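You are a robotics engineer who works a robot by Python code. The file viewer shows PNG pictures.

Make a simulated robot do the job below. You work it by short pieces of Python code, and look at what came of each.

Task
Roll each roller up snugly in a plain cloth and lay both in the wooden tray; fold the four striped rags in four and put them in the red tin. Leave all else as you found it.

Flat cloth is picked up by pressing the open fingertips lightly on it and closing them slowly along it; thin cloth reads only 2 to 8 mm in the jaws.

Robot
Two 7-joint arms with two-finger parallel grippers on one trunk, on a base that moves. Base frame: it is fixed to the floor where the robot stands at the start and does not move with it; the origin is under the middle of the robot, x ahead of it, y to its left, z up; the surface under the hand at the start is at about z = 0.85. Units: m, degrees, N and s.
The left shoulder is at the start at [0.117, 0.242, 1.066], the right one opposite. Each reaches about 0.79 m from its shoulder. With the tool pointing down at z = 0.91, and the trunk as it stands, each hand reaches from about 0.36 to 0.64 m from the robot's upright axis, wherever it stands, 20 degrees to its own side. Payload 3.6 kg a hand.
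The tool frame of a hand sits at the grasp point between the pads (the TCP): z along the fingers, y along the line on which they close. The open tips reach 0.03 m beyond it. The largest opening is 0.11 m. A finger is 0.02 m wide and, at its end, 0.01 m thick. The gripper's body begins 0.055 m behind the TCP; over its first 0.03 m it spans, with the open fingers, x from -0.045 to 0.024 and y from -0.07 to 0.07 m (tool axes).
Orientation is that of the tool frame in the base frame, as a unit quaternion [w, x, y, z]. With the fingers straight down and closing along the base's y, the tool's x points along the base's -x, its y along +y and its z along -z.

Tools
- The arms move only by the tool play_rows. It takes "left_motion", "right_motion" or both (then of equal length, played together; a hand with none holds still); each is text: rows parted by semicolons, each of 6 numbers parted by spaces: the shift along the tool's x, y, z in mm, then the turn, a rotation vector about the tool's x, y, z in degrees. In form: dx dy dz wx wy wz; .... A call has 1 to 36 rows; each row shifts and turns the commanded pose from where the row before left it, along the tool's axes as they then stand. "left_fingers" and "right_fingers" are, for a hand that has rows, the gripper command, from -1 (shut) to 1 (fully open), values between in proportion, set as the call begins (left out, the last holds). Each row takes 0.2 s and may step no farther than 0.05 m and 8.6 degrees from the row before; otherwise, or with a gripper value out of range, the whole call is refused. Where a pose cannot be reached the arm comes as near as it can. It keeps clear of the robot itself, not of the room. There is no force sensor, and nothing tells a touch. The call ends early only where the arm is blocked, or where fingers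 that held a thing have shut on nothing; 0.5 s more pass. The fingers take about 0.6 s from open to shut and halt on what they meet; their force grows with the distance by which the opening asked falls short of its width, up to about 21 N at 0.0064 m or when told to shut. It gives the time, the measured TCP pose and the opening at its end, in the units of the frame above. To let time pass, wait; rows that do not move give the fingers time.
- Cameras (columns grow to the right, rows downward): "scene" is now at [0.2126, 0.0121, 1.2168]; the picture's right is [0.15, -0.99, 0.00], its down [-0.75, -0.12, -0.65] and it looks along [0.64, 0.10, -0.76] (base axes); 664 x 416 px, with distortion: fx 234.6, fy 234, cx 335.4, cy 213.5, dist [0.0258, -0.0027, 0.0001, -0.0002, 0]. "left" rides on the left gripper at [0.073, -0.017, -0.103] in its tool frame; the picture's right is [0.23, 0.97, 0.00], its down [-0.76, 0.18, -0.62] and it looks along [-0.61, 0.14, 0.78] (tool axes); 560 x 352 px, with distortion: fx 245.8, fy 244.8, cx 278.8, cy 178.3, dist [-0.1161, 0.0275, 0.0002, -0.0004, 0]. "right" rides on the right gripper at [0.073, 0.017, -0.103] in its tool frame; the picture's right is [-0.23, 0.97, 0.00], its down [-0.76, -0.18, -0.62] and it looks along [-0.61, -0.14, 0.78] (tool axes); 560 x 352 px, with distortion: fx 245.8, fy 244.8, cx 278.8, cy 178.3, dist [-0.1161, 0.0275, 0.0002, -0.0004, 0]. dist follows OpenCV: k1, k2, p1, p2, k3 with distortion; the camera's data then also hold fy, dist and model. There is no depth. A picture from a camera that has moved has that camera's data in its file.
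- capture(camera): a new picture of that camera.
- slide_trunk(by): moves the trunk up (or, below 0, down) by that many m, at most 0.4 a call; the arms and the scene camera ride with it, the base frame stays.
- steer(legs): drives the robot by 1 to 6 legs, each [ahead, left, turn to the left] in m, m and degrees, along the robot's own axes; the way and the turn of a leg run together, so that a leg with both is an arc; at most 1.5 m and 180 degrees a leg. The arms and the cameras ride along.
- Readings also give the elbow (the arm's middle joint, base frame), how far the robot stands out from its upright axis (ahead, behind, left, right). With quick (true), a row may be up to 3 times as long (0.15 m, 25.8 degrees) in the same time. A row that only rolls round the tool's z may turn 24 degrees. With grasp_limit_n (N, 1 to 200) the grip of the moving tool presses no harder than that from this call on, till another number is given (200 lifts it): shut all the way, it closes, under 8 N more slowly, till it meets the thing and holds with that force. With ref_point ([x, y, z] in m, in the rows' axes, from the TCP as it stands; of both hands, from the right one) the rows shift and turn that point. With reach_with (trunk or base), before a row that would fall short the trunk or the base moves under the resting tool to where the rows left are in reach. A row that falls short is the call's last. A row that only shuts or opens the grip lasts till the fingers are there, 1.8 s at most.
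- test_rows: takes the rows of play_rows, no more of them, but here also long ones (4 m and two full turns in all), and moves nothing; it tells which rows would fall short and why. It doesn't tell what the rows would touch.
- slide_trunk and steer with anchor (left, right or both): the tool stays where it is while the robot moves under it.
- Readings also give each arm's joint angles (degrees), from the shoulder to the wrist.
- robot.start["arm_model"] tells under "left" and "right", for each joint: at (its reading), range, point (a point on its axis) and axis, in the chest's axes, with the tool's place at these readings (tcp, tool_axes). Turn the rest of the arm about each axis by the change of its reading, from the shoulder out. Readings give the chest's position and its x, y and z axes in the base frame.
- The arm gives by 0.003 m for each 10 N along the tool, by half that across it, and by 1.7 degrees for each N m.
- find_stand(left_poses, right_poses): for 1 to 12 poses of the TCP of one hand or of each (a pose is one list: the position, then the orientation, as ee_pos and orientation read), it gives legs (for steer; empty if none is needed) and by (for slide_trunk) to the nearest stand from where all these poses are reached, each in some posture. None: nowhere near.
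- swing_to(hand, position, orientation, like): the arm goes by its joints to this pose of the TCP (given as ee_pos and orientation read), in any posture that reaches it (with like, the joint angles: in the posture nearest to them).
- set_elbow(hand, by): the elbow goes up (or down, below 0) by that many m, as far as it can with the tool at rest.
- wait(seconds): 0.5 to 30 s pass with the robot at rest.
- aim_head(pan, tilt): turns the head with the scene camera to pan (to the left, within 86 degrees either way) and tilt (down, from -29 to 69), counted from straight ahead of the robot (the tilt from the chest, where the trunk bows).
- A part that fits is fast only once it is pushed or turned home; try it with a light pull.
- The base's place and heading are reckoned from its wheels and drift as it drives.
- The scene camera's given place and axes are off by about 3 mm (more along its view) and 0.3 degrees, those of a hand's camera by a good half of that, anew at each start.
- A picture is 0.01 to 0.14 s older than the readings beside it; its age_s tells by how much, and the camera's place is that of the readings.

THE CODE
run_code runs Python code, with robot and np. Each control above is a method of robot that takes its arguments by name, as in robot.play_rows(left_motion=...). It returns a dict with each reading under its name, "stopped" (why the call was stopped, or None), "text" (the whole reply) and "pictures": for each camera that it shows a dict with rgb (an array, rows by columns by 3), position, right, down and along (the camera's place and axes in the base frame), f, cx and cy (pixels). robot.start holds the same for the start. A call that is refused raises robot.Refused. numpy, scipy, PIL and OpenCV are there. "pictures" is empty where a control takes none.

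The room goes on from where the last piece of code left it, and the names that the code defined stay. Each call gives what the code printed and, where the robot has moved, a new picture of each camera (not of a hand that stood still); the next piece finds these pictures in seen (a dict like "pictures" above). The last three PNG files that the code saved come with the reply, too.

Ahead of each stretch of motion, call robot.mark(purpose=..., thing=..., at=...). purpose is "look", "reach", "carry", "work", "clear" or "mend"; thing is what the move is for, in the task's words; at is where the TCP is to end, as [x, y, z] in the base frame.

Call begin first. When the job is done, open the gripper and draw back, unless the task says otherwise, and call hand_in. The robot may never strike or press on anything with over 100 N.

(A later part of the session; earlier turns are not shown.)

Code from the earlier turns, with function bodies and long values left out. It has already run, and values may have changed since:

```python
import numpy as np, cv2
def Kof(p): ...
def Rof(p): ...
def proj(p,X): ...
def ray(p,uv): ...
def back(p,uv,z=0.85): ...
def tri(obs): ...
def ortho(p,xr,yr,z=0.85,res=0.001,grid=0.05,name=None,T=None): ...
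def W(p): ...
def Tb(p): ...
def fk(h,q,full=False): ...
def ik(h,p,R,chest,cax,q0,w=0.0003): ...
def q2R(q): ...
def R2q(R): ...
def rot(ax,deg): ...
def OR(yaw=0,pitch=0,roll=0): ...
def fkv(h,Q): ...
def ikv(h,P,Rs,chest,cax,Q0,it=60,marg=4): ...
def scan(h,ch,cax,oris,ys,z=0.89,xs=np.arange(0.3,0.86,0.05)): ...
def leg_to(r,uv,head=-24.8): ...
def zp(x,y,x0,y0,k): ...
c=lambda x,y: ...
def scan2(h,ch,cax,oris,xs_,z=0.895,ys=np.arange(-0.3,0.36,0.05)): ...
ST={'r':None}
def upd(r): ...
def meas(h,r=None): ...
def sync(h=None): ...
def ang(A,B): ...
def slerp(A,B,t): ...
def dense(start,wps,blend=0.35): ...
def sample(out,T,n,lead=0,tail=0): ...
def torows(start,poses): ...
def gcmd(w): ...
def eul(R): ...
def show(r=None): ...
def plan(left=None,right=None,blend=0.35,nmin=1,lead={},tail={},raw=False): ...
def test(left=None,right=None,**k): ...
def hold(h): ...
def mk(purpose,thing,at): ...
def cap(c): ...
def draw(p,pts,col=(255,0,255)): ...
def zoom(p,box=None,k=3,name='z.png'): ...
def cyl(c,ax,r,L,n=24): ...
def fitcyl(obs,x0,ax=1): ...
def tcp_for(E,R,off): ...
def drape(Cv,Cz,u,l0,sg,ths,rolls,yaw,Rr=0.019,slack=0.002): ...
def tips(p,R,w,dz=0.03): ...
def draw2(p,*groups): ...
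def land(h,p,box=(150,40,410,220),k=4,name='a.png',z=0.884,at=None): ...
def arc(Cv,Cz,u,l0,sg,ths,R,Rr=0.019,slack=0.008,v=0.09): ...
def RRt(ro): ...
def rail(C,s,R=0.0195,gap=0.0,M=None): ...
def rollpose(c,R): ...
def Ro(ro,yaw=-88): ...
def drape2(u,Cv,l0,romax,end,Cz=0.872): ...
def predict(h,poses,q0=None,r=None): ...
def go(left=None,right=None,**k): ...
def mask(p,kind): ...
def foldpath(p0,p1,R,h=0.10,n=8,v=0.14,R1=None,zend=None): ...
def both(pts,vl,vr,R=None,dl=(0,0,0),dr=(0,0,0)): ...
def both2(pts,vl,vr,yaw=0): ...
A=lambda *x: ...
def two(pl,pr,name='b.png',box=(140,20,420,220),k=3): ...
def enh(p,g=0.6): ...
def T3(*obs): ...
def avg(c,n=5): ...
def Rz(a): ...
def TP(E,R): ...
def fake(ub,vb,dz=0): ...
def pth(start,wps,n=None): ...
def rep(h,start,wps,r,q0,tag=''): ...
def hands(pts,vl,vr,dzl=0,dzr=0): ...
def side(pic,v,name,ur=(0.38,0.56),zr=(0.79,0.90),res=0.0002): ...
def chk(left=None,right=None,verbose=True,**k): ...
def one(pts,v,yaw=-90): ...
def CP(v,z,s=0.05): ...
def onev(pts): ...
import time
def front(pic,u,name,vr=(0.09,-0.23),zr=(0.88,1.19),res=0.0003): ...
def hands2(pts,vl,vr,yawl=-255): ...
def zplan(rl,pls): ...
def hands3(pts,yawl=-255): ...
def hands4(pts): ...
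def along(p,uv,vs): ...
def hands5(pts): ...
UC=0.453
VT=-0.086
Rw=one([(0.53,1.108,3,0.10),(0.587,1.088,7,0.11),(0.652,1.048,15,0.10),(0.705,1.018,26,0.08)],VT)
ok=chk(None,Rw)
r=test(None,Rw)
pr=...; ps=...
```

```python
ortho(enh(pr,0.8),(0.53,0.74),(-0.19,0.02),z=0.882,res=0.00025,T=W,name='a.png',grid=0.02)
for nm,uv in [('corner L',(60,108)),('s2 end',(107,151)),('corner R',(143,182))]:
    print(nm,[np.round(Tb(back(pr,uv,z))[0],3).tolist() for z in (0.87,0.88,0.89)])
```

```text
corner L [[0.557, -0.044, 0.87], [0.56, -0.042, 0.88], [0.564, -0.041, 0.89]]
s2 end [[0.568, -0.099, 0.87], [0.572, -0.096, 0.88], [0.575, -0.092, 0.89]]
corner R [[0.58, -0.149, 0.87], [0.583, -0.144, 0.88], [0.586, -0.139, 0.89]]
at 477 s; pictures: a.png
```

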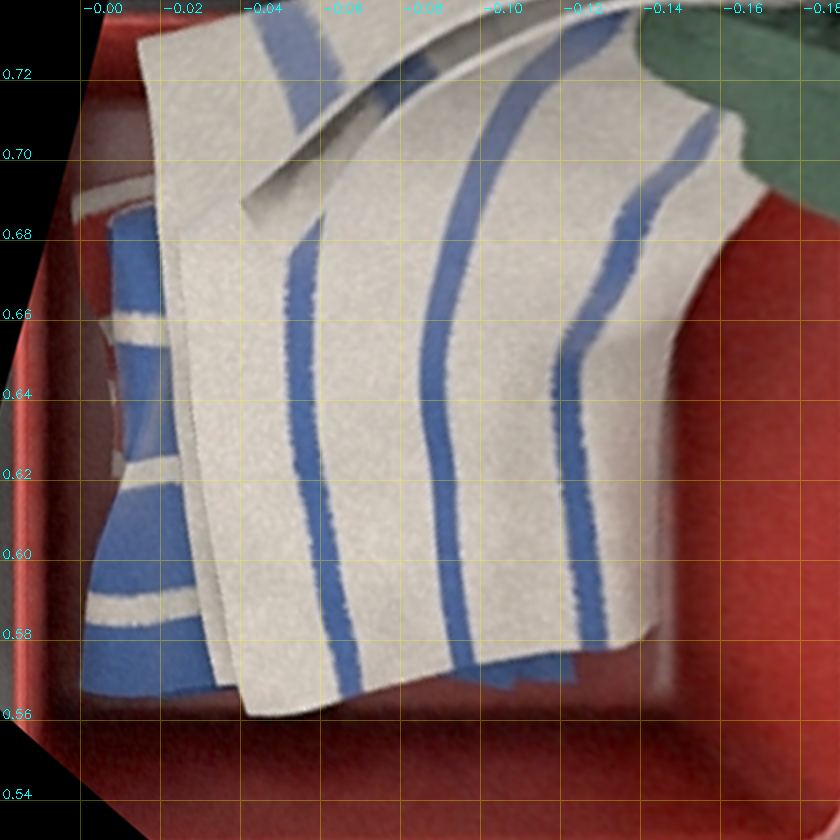

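```python
Rw=onev([(0.698,-0.088,0.997,-88,25,0.07),(0.687,-0.091,0.981,-86,24,0.07),(0.653,-0.095,0.968,-85,24,0.08),(0.624,-0.098,0.942,-84,26,0.08),(0.609,-0.099,0.917,-84,28,0.06)])
ok=chk(None,Rw); r=test(None,Rw)
if ok and 'every row' in r['text']:
    mk('work','white striped rag',Rw[-1][0])
    go(None,Rw)
    ps=avg('scene',3); pr=avg('right',3)
    zoom(enh(ps,0.8),(300,130,440,280),6,'a.png'); zoom(enh(pr,0.7),(100,0,440,240),3,'b.png')
```

```text
right 11 rows; elbow min z 1.175 end [ 0.34 -0.32  1.2 ] ik err 0.0000 margins [35. 19. 23. 33. 60. 80. 92.] q end [ 135.   13. -124.   86. -104.   66.  -42.]
11 rows: every row is in reach
left uvz [0.5206 0.3021 1.021 ] ypr [-90.1  11.9   0. ] grip 0.015 err [0.6 2.1 1. ] 0.2 q [114.1, 56.5, -76.0, 94.8, 133.7, -126.5, -7.4] elb [0.26 0.45 1.1 ]
right uvz [ 0.5953 -0.0998  0.9446] ypr [-84.   27.8   0. ] grip 0.0026 err [ 0.4 -0.8  1.1] 0.2 q [135.6, 12.2, -125.1, 86.3, -102.7, 65.3, -41.8] elb [ 0.34 -0.32  1.21]
t 479.2 stopped None base [-0.0558 -0.0316] -24.9 chest [ 0.0456 -0.0336  1.072 ]
at 479 s; pictures: scene, right, a.png, b.png
```

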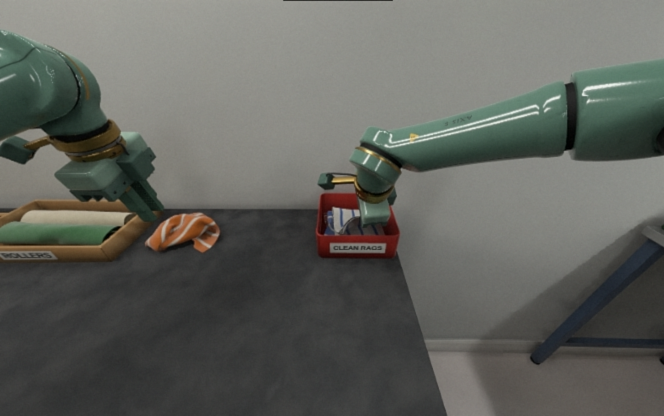

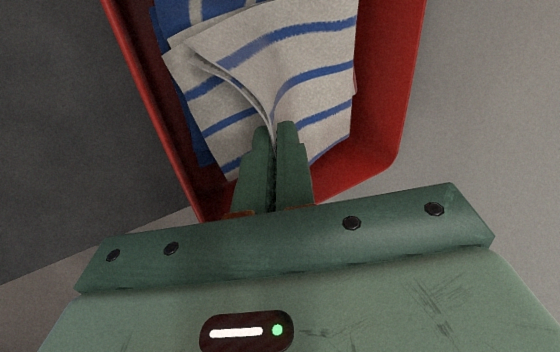

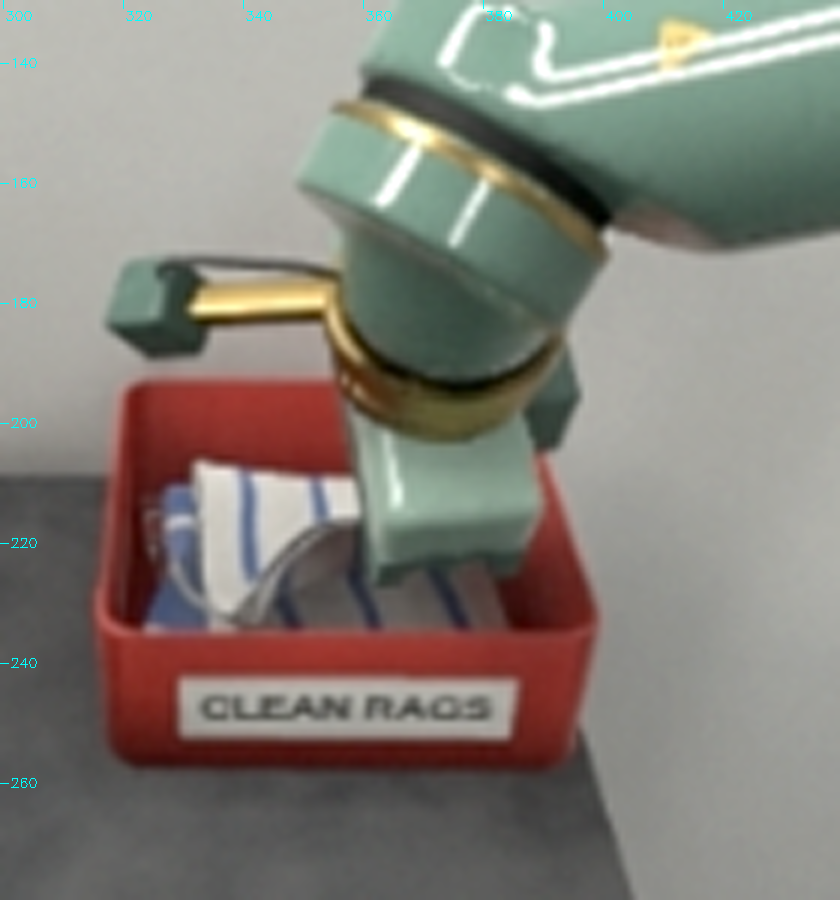

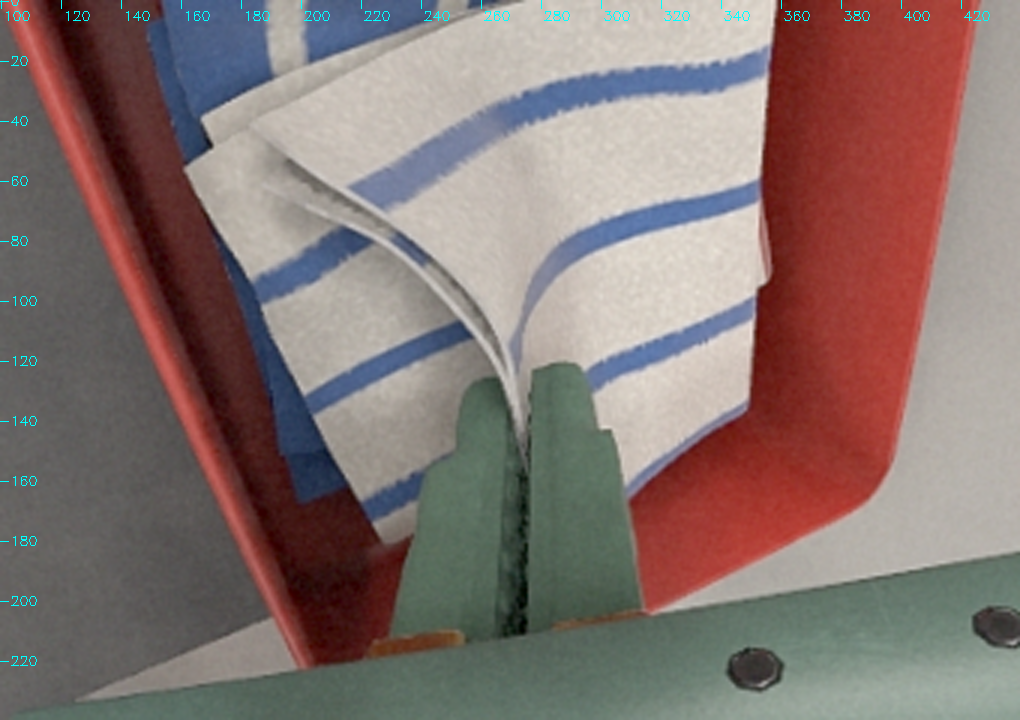

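```python
go(None,onev([(0.602,-0.099,0.915,-84,28,0.04)]),quiet=True)
mk('clear','white striped rag',TP((0.58,-0.09,1.0),OR(-90,20,0)))
r=go(None,onev([(0.600,-0.099,0.918,-84,28,0.03),(0.591,-0.099,0.95,-85,27,0.08),(0.58,-0.09,1.0,-90,20,0.12)]),rg=0.018,lead={'right':1})
ps=avg('scene',4); pr=avg('right',4)
zoom(enh(ps,0.8),(300,160,420,270),7,'a.png')
zoom(enh(pr,0.7),(130,0,430,220),3,'b.png')
pl=avg('left',4); zoom(enh(pl,0.9),(270,0,440,140),6,'c.png')
```

```text
left uvz [0.5207 0.3022 1.0208] ypr [-90.1  11.9   0. ] grip 0.015 err [0.7 2.2 0.8] 0.2 q [114.1, 56.5, -76.0, 94.8, 133.7, -126.5, -7.4] elb [0.26 0.45 1.1 ]
right uvz [ 0.5704 -0.0907  1.0293] ypr [-90.2  19.7  -0.4] grip 0.0176 err [ 0.7 -0.7  1.1] 0.4 q [142.8, 10.9, -120.2, 79.3, -90.0, 81.3, -53.9] elb [ 0.32 -0.31  1.24]
t 482.3 stopped None base [-0.0558 -0.0316] -24.9 chest [ 0.0456 -0.0334  1.072 ]
at 482 s; pictures: scene, right, a.png, b.png, c.png
```

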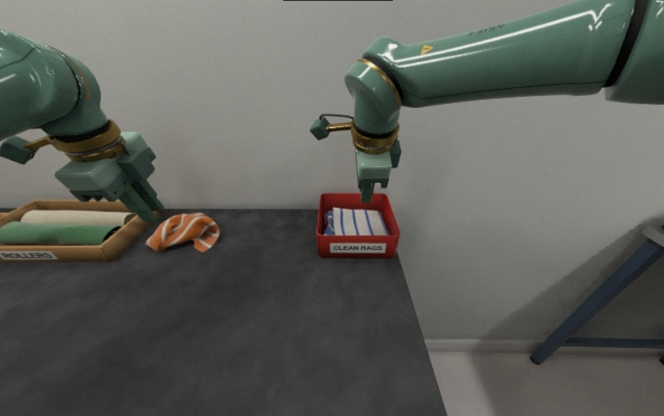

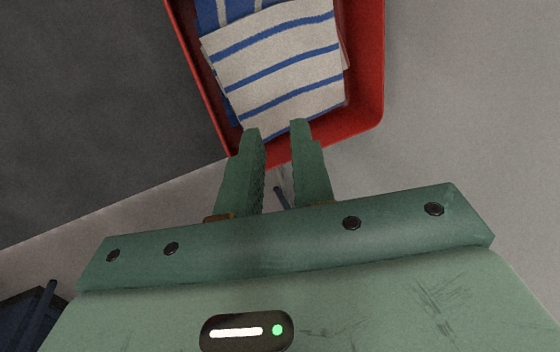

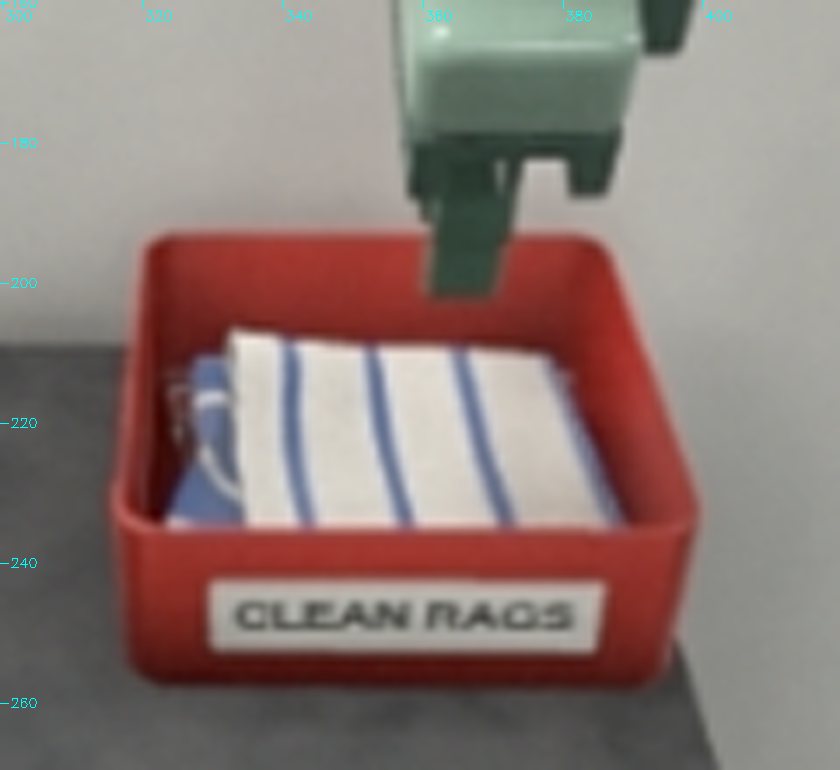

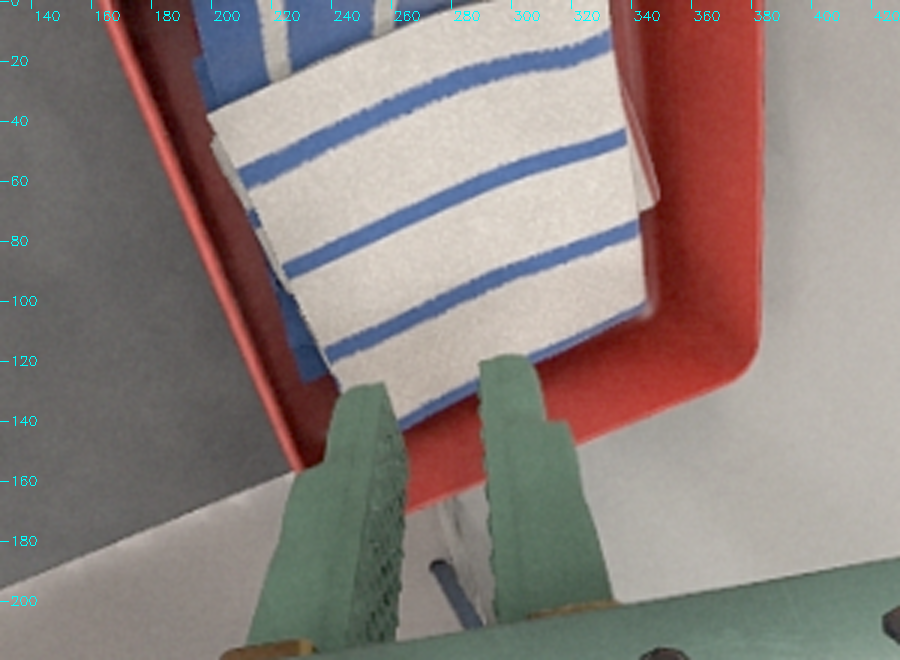

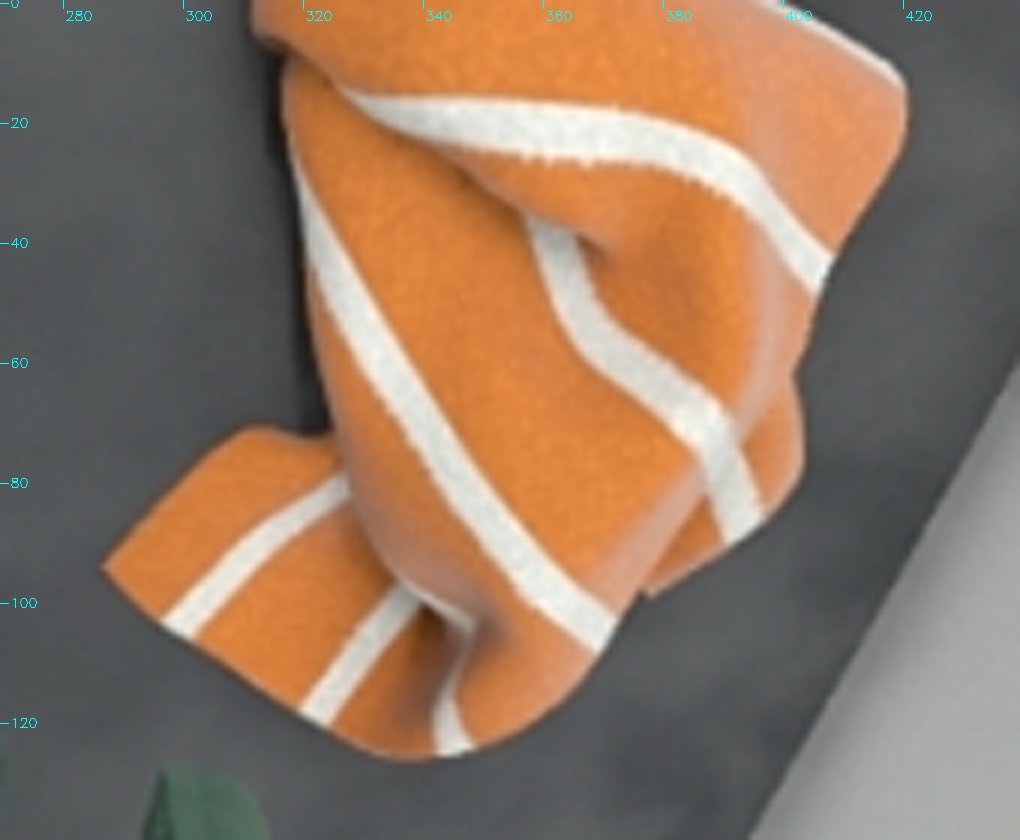

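```python
pl_a=pl; ps_a=ps
Lw=[(A(0.585,0.385,1.03),OR(-90,15,0),0.15)]
ok=chk(Lw,None); r=test(Lw,None)
if ok and 'every row' in r['text']:
    mk('look','orange striped rag',Lw[-1][0])
    go(Lw,None)
    pl=avg('left',4); ps=avg('scene',4)
    zoom(enh(pl,0.9),(200,0,440,220),4,'a.png'); zoom(enh(ps_a,0.9),(135,200,235,262),10,'b.png')
```

```text
left 4 rows; elbow min z 1.096 end [0.28 0.44 1.1 ] ik err 0.0000 margins [ 57.  75.  73.  54.  33.  38. 142.] q end [ 111.   52.  -69.   70.  123. -125.  -30.]
4 rows: every row is in reach
left uvz [0.586  0.3866 1.0301] ypr [-90.2  14.5  -0. ] grip 0.015 err [1.  1.6 0.1] 0.6 q [110.9, 51.6, -69.1, 69.2, 123.7, -125.3, -30.6] elb [0.28 0.44 1.1 ]
right uvz [ 0.5705 -0.0905  1.029 ] ypr [-90.1  19.8  -0.4] grip 0.0176 err [ 0.7 -0.5  0.8] 0.4 q [142.8, 10.9, -120.2, 79.3, -90.1, 81.3, -53.8] elb [ 0.32 -0.31  1.24]
t 483.7 stopped None base [-0.0558 -0.0316] -24.9 chest [ 0.0456 -0.0336  1.072 ]
at 484 s; pictures: scene, left, a.png, b.png
```

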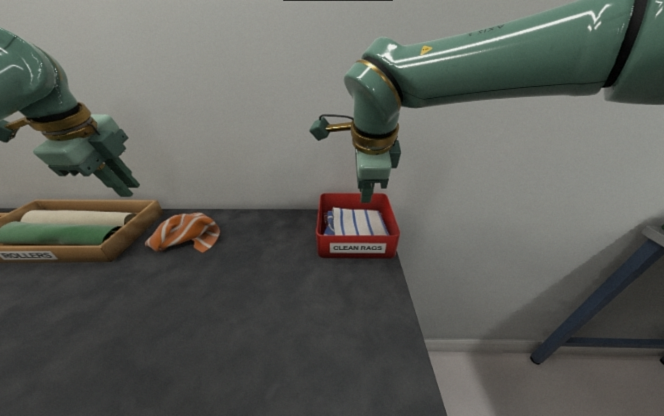

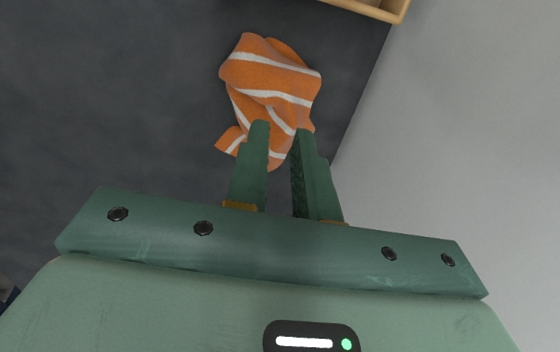

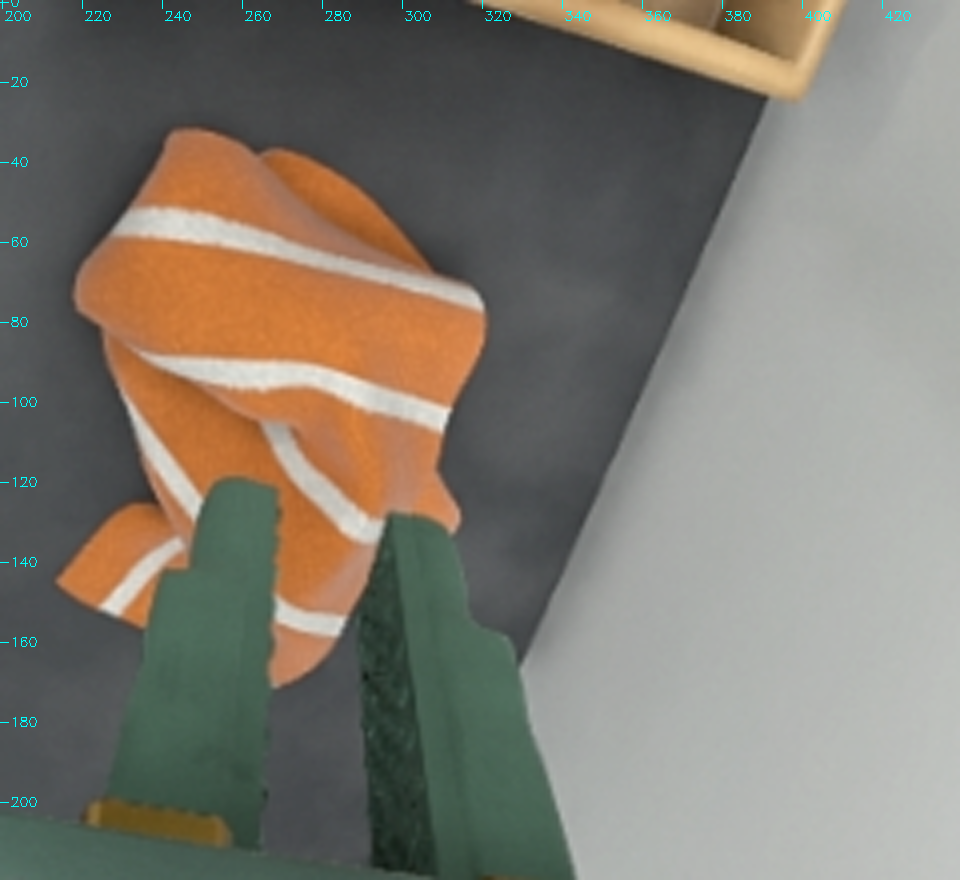

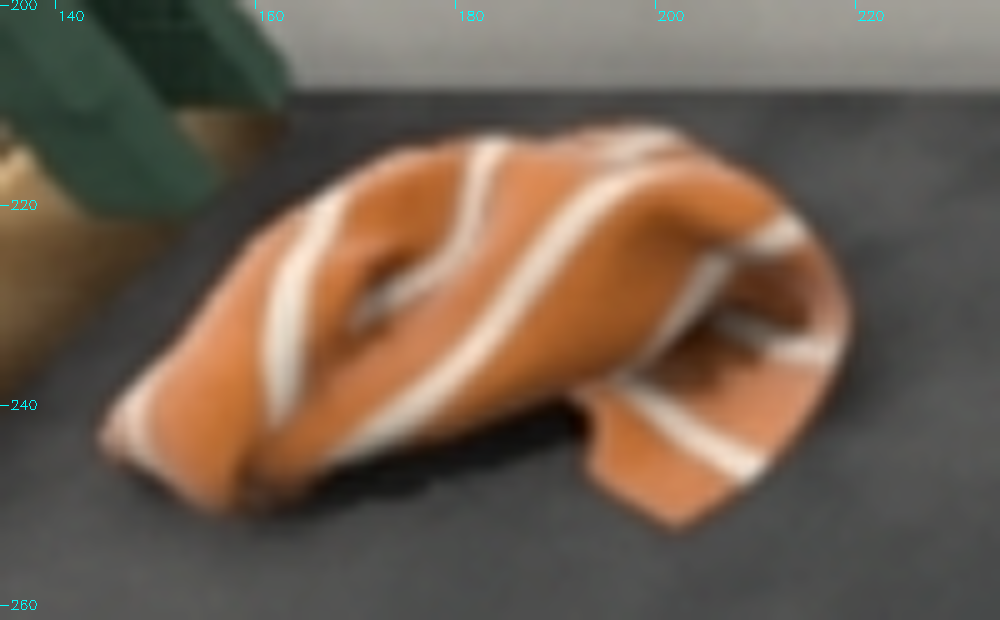

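```python
print('corner',T3((ps_a,(202.5,252.3)),(pl_a,(286.7,94)),(pl,(213.3,144.7))))
print('s1 end',T3((ps_a,(209.5,247)),(pl_a,(299,104.5)),(pl,(227,152.5))))
print('s2 end',T3((ps_a,(218,235)),(pl_a,(322,119))))
print('side kink',T3((ps_a,(193,246.5)),(pl_a,(308,71.5)),(pl,(231,126))))
ortho(enh(pl_a,0.9),(0.54,0.66),(0.22,0.35),z=0.854,res=0.00015,T=W,name='a.png',grid=0.01)
```

```text
corner (array([0.5698, 0.2787, 0.8464]), [0.0041, 0.0014, 0.004])
s1 end (array([0.5876, 0.2689, 0.8478]), [0.0027, 0.0013, 0.003])
s2 end (array([0.6212, 0.2584, 0.8576]), [0.0016, 0.0016])
side kink (array([0.5884, 0.309 , 0.8476]), [0.0039, 0.0013, 0.0029])
at 484 s; pictures: a.png
```

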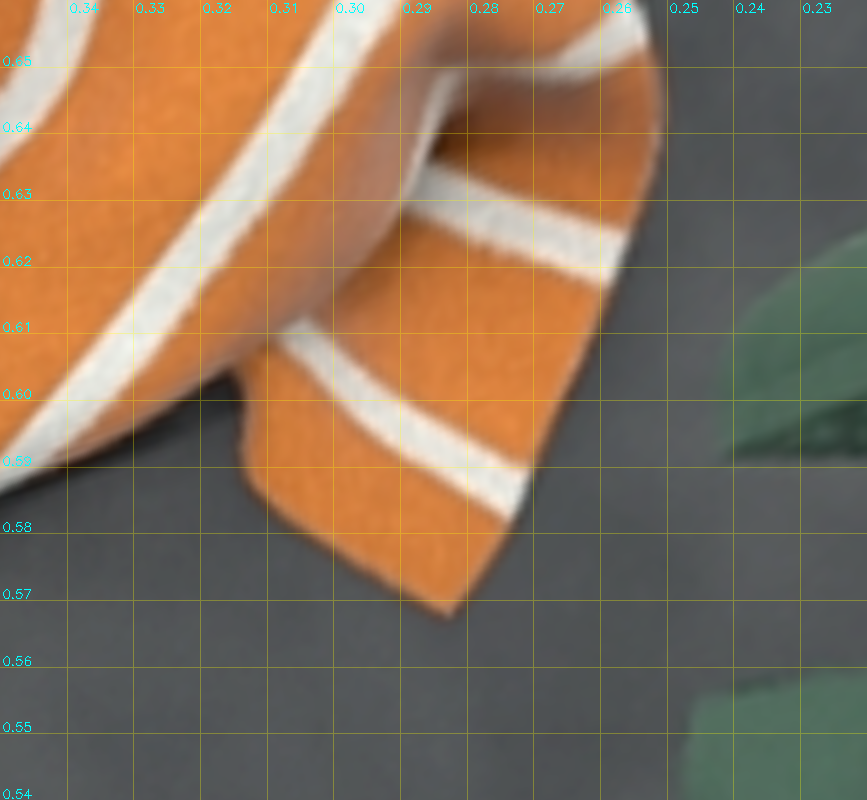

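```python
Rp=OR(102,0,0); PP=A(0.590,0.2865,0.8805)
Lw=[(A(0.575,0.34,0.99),OR(-25,10,0),0.2),(A(0.578,0.305,0.955),OR(40,4,0),0.2),(PP+A(0,0,0.04),Rp,0.12)]
Rg=Rz(-10)@OR(-90,0,75)
Rw=[(A(0.51,-0.15,1.06),OR(-92,12,30),0.2),(A(0.45,-0.23,1.09),Rg,0.2)]
kw=dict(tail={'right':8})
ok=chk(Lw,Rw,**kw); r=test(Lw,Rw,**kw)
Lw2=[(PP,Rp,0.1),(PP+A(-0.005,0,0.08),OR(85,0,0),0.12),(A(0.55,0.20,1.08),OR(10,8,-8),0.16),(A(0.50,0.08,1.19),OR(-60,8,-25),0.16),(A(0.46,-0.01,1.235),OR(-110,8,-35),0.16)]
chk(Lw+Lw2[:1],None); rep('left',(PP,Rp),Lw2[1:],ST['r'],predict('left',plan(Lw+Lw2[:1],None)['left'])[0][-1],'lift')
if ok and 'every row' in r['text']:
    mk('reach','orange striped rag',PP)
    go(Lw,Rw,lg=0.029,rg=0.03,**kw)
    pl=avg('left',4); ps=avg('scene',3)
    zoom(enh(pl,0.8),(170,20,390,200),5,'a.png')
    ortho(enh(pl,0.8),(0.54,0.66),(0.23,0.35),z=0.853,res=0.00015,T=W,name='b.png',grid=0.01)
```

```text
left 24 rows; elbow min z 1.097 end [0.32 0.38 1.13] ik err 0.0000 margins [49. 62. 36. 65. 27. 40. 13.] q end [ 121.   39. -111.   67.  137. -103.  159.]
right 24 rows; elbow min z 9.000 end [ 0.18 -0.57  1.09] ik err 0.0000 margins [27. 39. 29. 32. 75. 85. 95.] q end [117.  73. -90. 112. -38.  55. -77.]
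24 rows: every row is in reach
left 25 rows; elbow min z 1.097 end [0.32 0.38 1.11] ik err 0.0000 margins [49. 62. 36. 65. 28. 40. 14.] q end [ 117.   39. -111.   67.  133.  -98.  157.]
lift left err 0.0000 marg [43. 38. 37. 62. 11. 35. 18.] elb min z 1.12 elb end [0.35 0.27 1.17] q [ 121.   15.  -46.   78.  148. -129.   14.]
left uvz [0.5906 0.2884 0.9209] ypr [101.9  -0.3   0.2] grip 0.0291 err [0.6 1.9 0.4] 0.4 q [119.9, 38.9, -108.6, 65.9, 136.9, -104.4, 159.4] elb [0.32 0.38 1.12]
right uvz [ 0.4504 -0.23    1.0914] ypr [-92.7   9.8  74.6] grip 0.0298 err [0.4 0.  1.4] 0.2 q [116.2, 73.4, -88.9, 111.7, -38.3, 55.3, -76.1] elb [ 0.18 -0.57  1.09]
t 489.1 stopped None base [-0.0558 -0.0316] -24.9 chest [ 0.045  -0.0337  1.0736]
at 489 s; pictures: scene, right, left, a.png, b.png
```

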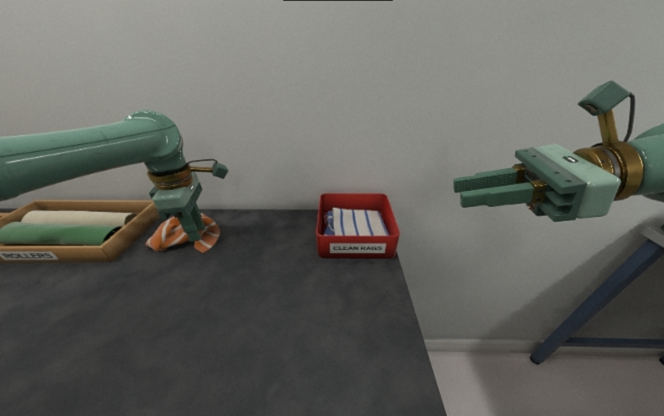

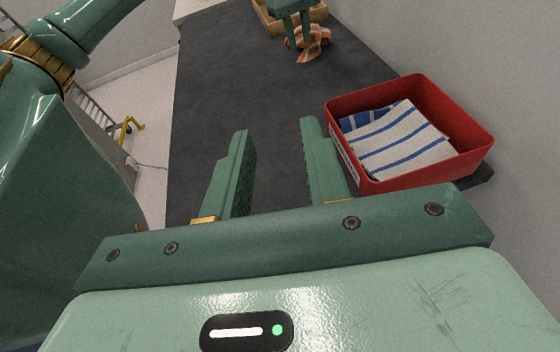

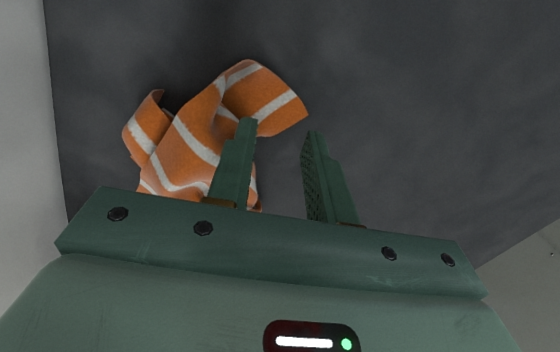

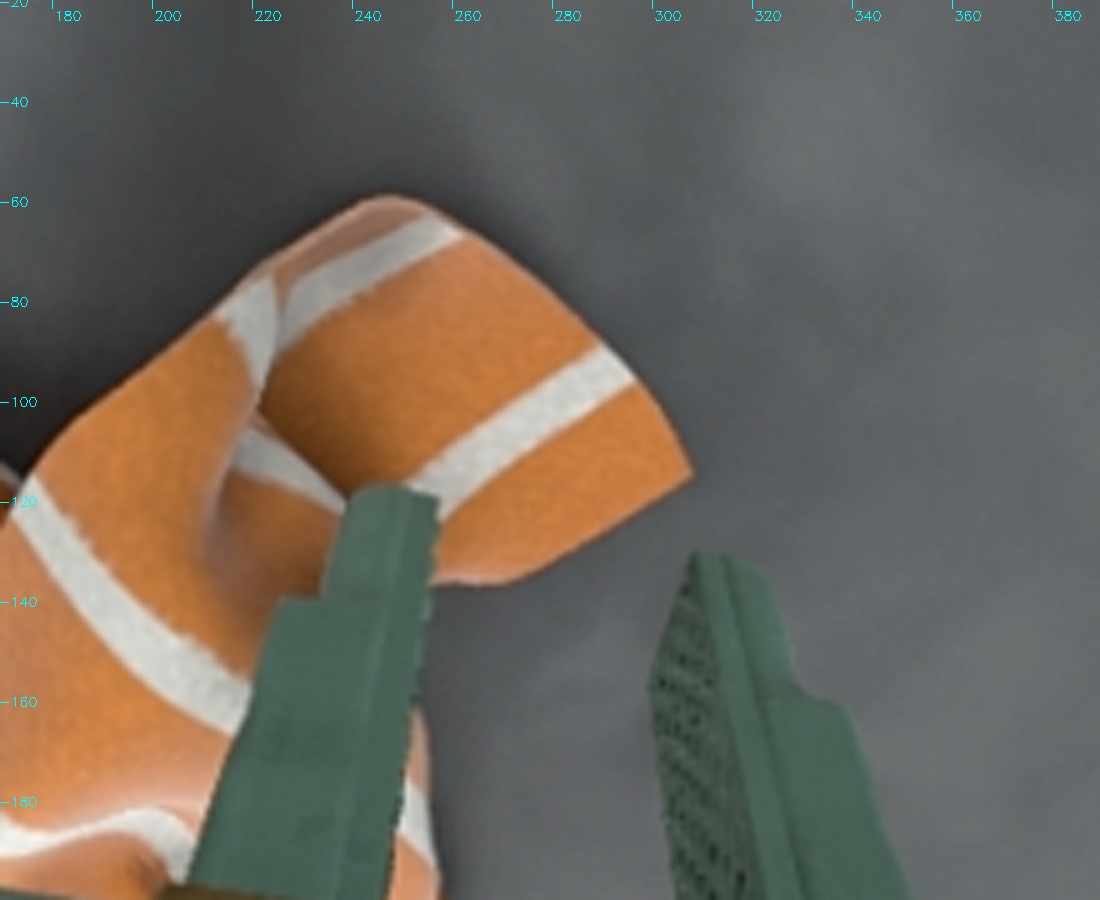

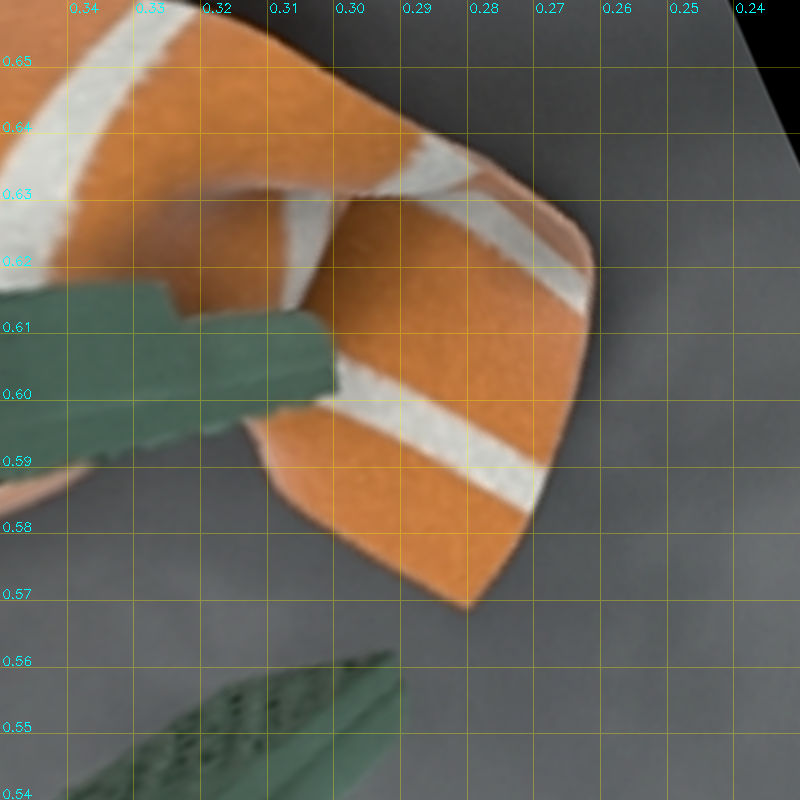

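```python
Rp=OR(100,0,0); PP=A(0.591,0.2825,0.8818)
mk('reach','orange striped rag',PP)
go([(PP+A(0,0,0.012),Rp,0.08),(PP,Rp,0.04)],None)
pl0=cap('left')
go([(PP+A(0,0,-0.0016),Rp,0.05)],None,lg=0.0,nmin=2,grasp_limit_n=20)
pl=avg('left',3)
two(enh(pl0,0.8),enh(pl,0.8),'a.png',box=(190,50,370,210),k=4)
```

```text
left uvz [0.5916 0.2843 0.8832] ypr [100.1  -0.5   0.1] grip 0.0291 err [0.6 1.8 1.4] 0.5 q [115.5, 38.7, -108.0, 66.1, 132.7, -99.9, 156.2] elb [0.32 0.38 1.1 ]
right uvz [ 0.4502 -0.23    1.0916] ypr [-92.7   9.8  74.6] grip 0.0298 err [0.2 0.  1.6] 0.2 q [116.2, 73.4, -88.9, 111.7, -38.3, 55.3, -76.1] elb [ 0.18 -0.57  1.09]
t 490.3 stopped None base [-0.0558 -0.0316] -24.9 chest [ 0.0447 -0.0338  1.0736]
left uvz [0.5915 0.2837 0.883 ] ypr [100.1  -0.3   0.2] grip 0.0019 err [0.5 1.2 2.8] 0.4 q [115.5, 38.8, -107.9, 66.4, 132.5, -99.6, 156.4] elb [0.32 0.38 1.1 ]
right uvz [ 0.4499 -0.2301  1.0916] ypr [-92.7   9.8  74.6] grip 0.0298 err [-0.1 -0.1  1.6] 0.2 q [116.2, 73.4, -88.9, 111.6, -38.3, 55.3, -76.1] elb [ 0.18 -0.57  1.09]
t 491.7 stopped None base [-0.0558 -0.0316] -24.9 chest [ 0.0443 -0.0341  1.0737]
at 492 s; pictures: scene, left, a.png
```

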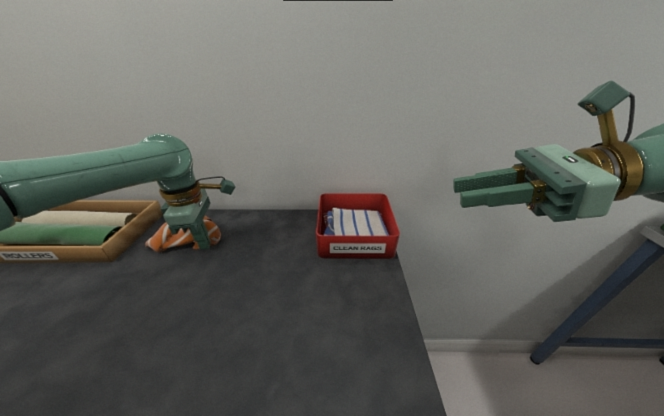

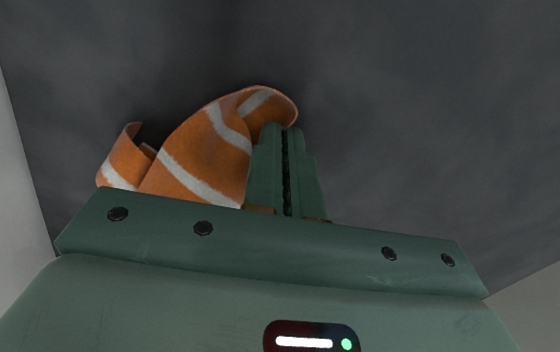

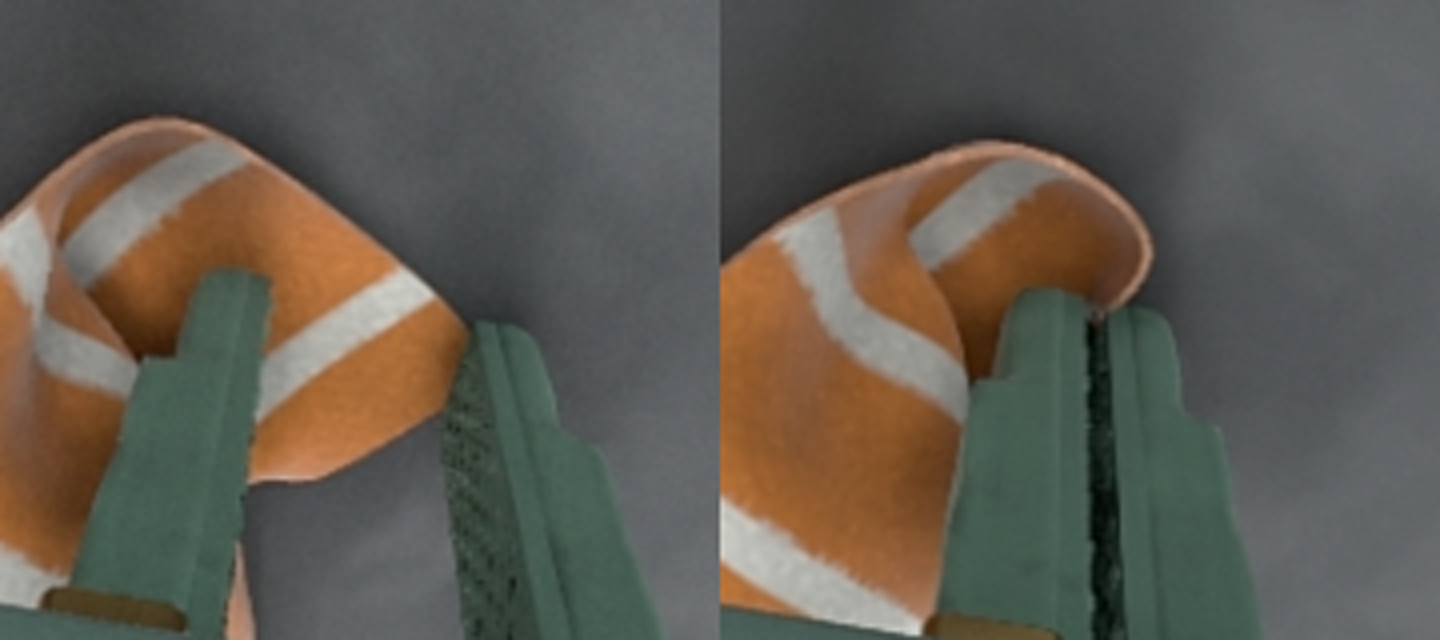

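```python
R2=OR(-160,12,-20)
Lw=[(PP+A(-0.004,0,0.075),OR(80,0,0),0.12),(A(0.555,0.225,1.07),OR(10,6,-6),0.16),(A(0.50,0.11,1.185),OR(-75,11,-15),0.16),(TP((0.462,-0.02,1.205),R2),R2,0.14)]
ok=chk(Lw,None); r=test(Lw,None)
if ok and 'every row' in r['text']:
    mk('carry','orange striped rag',Lw[-1][0])
    go(Lw,None,lg=0.0,grasp_limit_n=200)
    time.sleep(2.5)
    ps=cap('scene'); pr=cap('right'); pl=cap('left')
    zoom(enh(ps,0.8),(270,60,430,330),4,'a.png'); zoom(enh(pr,0.8),(170,0,390,220),4,'b.png'); zoom(enh(pl,0.8),(170,0,390,200),4,'c.png')
```

```text
left 33 rows; elbow min z 1.113 end [0.35 0.23 1.18] ik err 0.0000 margins [44. 30. 40. 63.  1.  1. 20.] q end [ 123.    7.  -44.   75.  163. -163.  -12.]
33 rows: every row is in reach
left uvz [ 0.4567 -0.008   1.2343] ypr [-160.1   12.   -20.4] grip 0.0016 err [0.9 2.  1.7] 0.4 q [130.5, 13.1, -57.8, 74.3, 154.8, -138.6, -33.0] elb [0.34 0.25 1.21]
right uvz [ 0.4503 -0.23    1.0916] ypr [-92.7   9.8  74.6] grip 0.0298 err [ 0.3 -0.   1.6] 0.2 q [118.3, 73.4, -91.4, 111.6, -37.2, 55.0, -76.9] elb [ 0.18 -0.57  1.09]
t 498.7 stopped None base [-0.0558 -0.0316] -24.9 chest [ 0.0446 -0.0338  1.0736]
at 502 s; pictures: scene, left, a.png, b.png, c.png
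```

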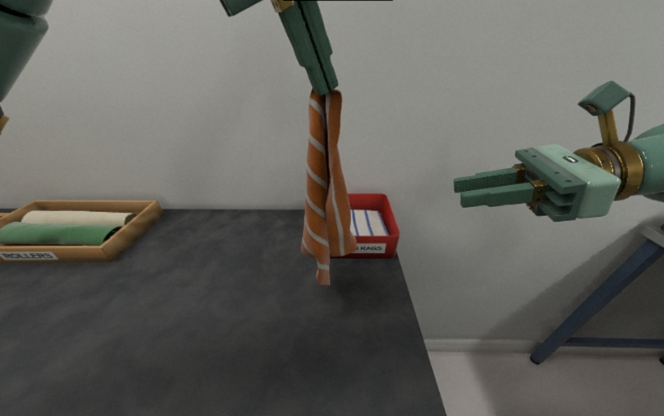

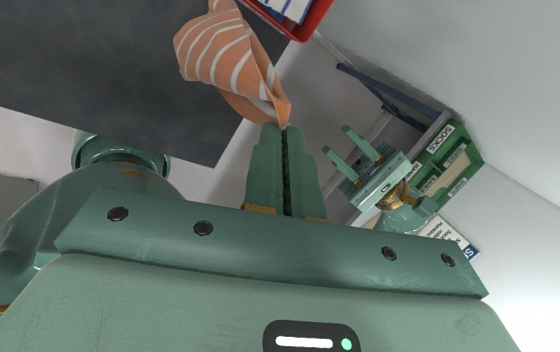

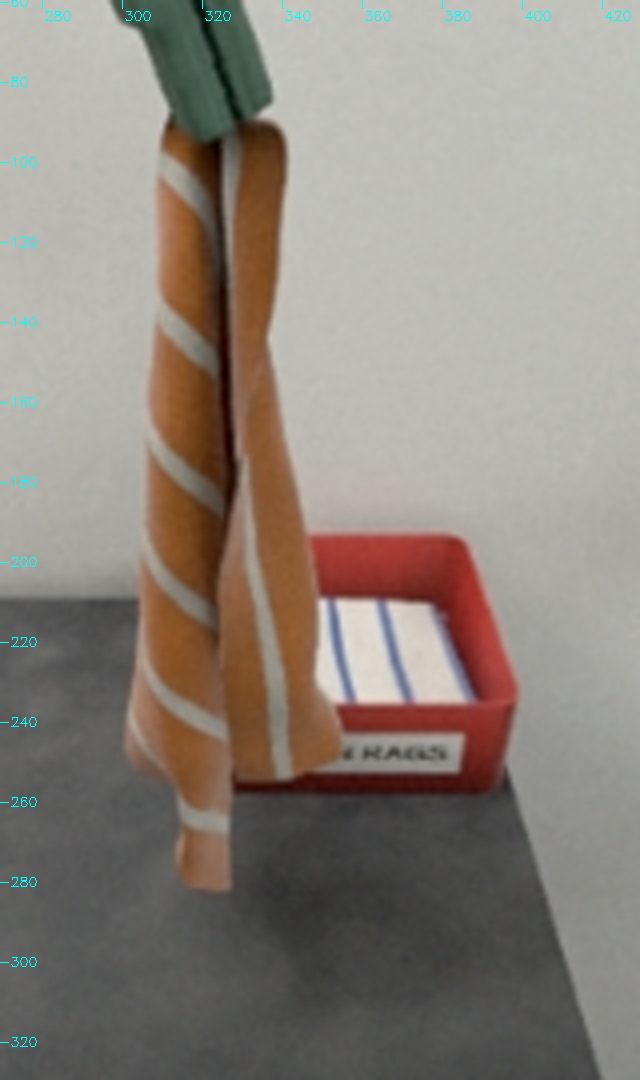

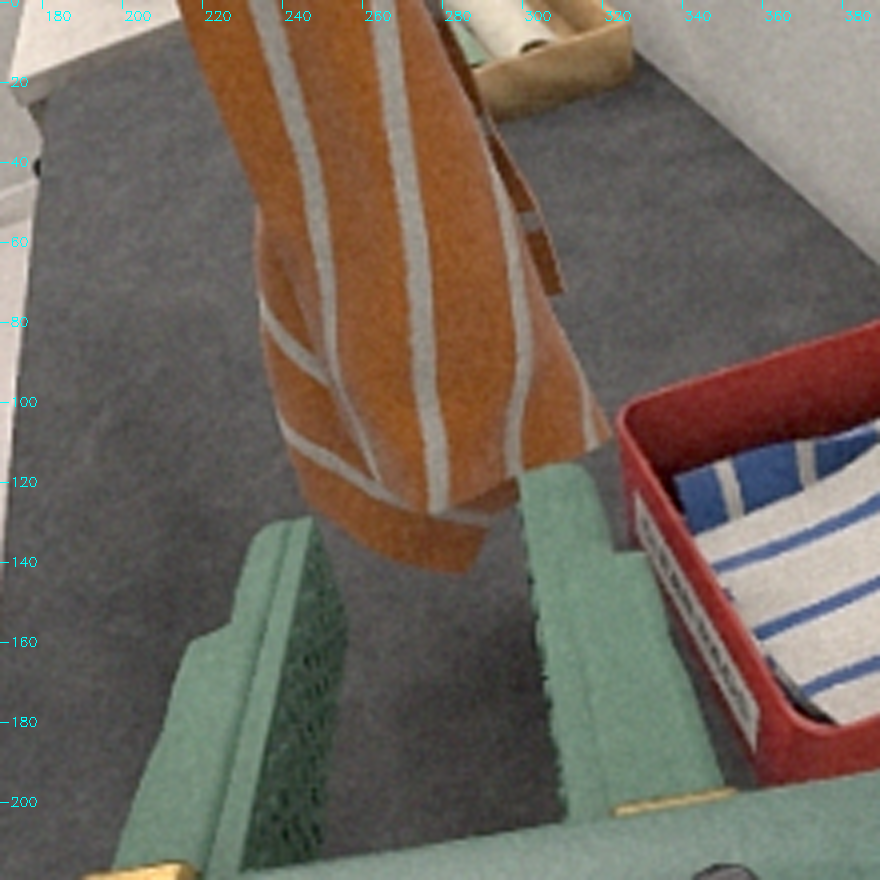

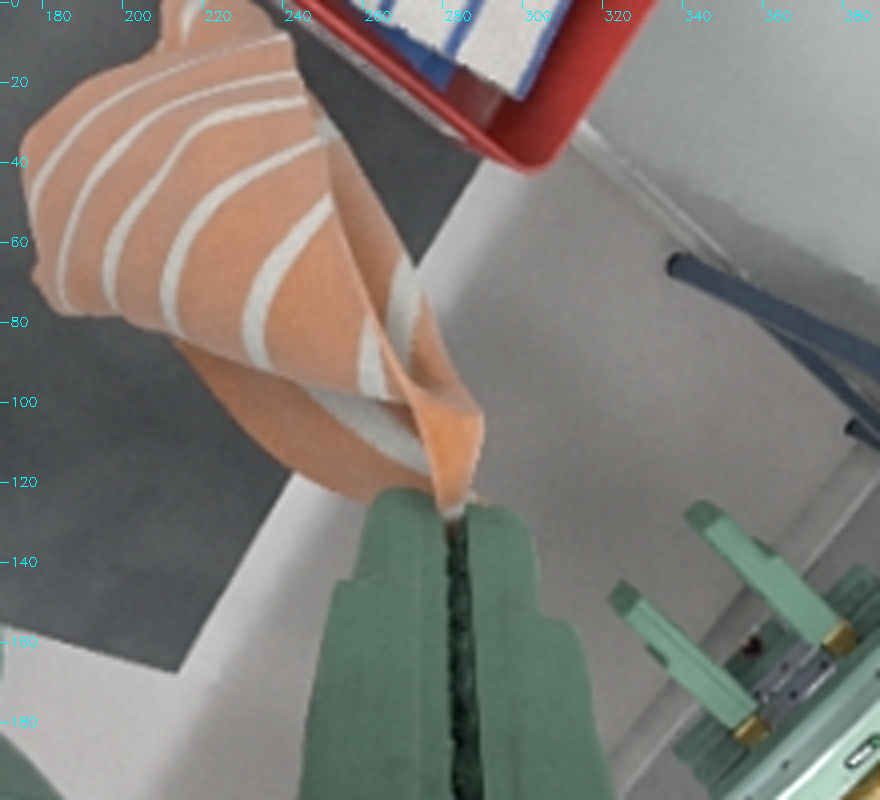

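```python
ps=avg('scene',3); pr=avg('right',3); pl=avg('left',3)
zoom(enh(pr,0.8),(270,0,340,130),8,'a.png'); zoom(enh(pl,0.8),(190,0,310,140),7,'b.png'); zoom(enh(ps,0.7),(295,60,365,170),8,'c.png')
print('e1 corner',T3((pr,(310,73)),(pl,(241,7))))
print('e1 s7',T3((pr,(304,54)),(pl,(241,9.5))),T3((pr,(304,54)),(pl,(243,18))))
print('bulge',T3((pr,(279,128)),(ps,(355,249))))
print('near stripe',T3((pr,(264,120)),(ps,(340,254))))
print('e2 far',[np.round(Tb(back(pr,(322,108),z))[0],3).tolist() for z in (0.95,0.97,0.99)])
print('e1 corner',[np.round(Tb(back(pr,(310,73),z))[0],3).tolist() for z in (0.95,0.97,0.99,1.01)])
```

```text
e1 corner (array([ 0.5282, -0.0165,  1.0056]), [0.0022, 0.0022])
e1 s7 (array([ 0.5243, -0.011 ,  1.0314]), [0.0011, 0.0011]) (array([ 0.5206, -0.0167,  1.0343]), [0.0013, 0.0013])
bulge (array([ 0.4603, -0.0654,  0.969 ]), [0.0034, 0.0034])
near stripe (array([ 0.4454, -0.0406,  0.971 ]), [0.0024, 0.0024])
e2 far [[0.534, -0.027, 0.95], [0.527, -0.051, 0.97], [0.52, -0.075, 0.99]]
e1 corner [[0.548, 0.073, 0.95], [0.54, 0.041, 0.97], [0.532, 0.008, 0.99], [0.524, -0.024, 1.01]]
at 503 s; pictures: a.png, b.png, c.png
```

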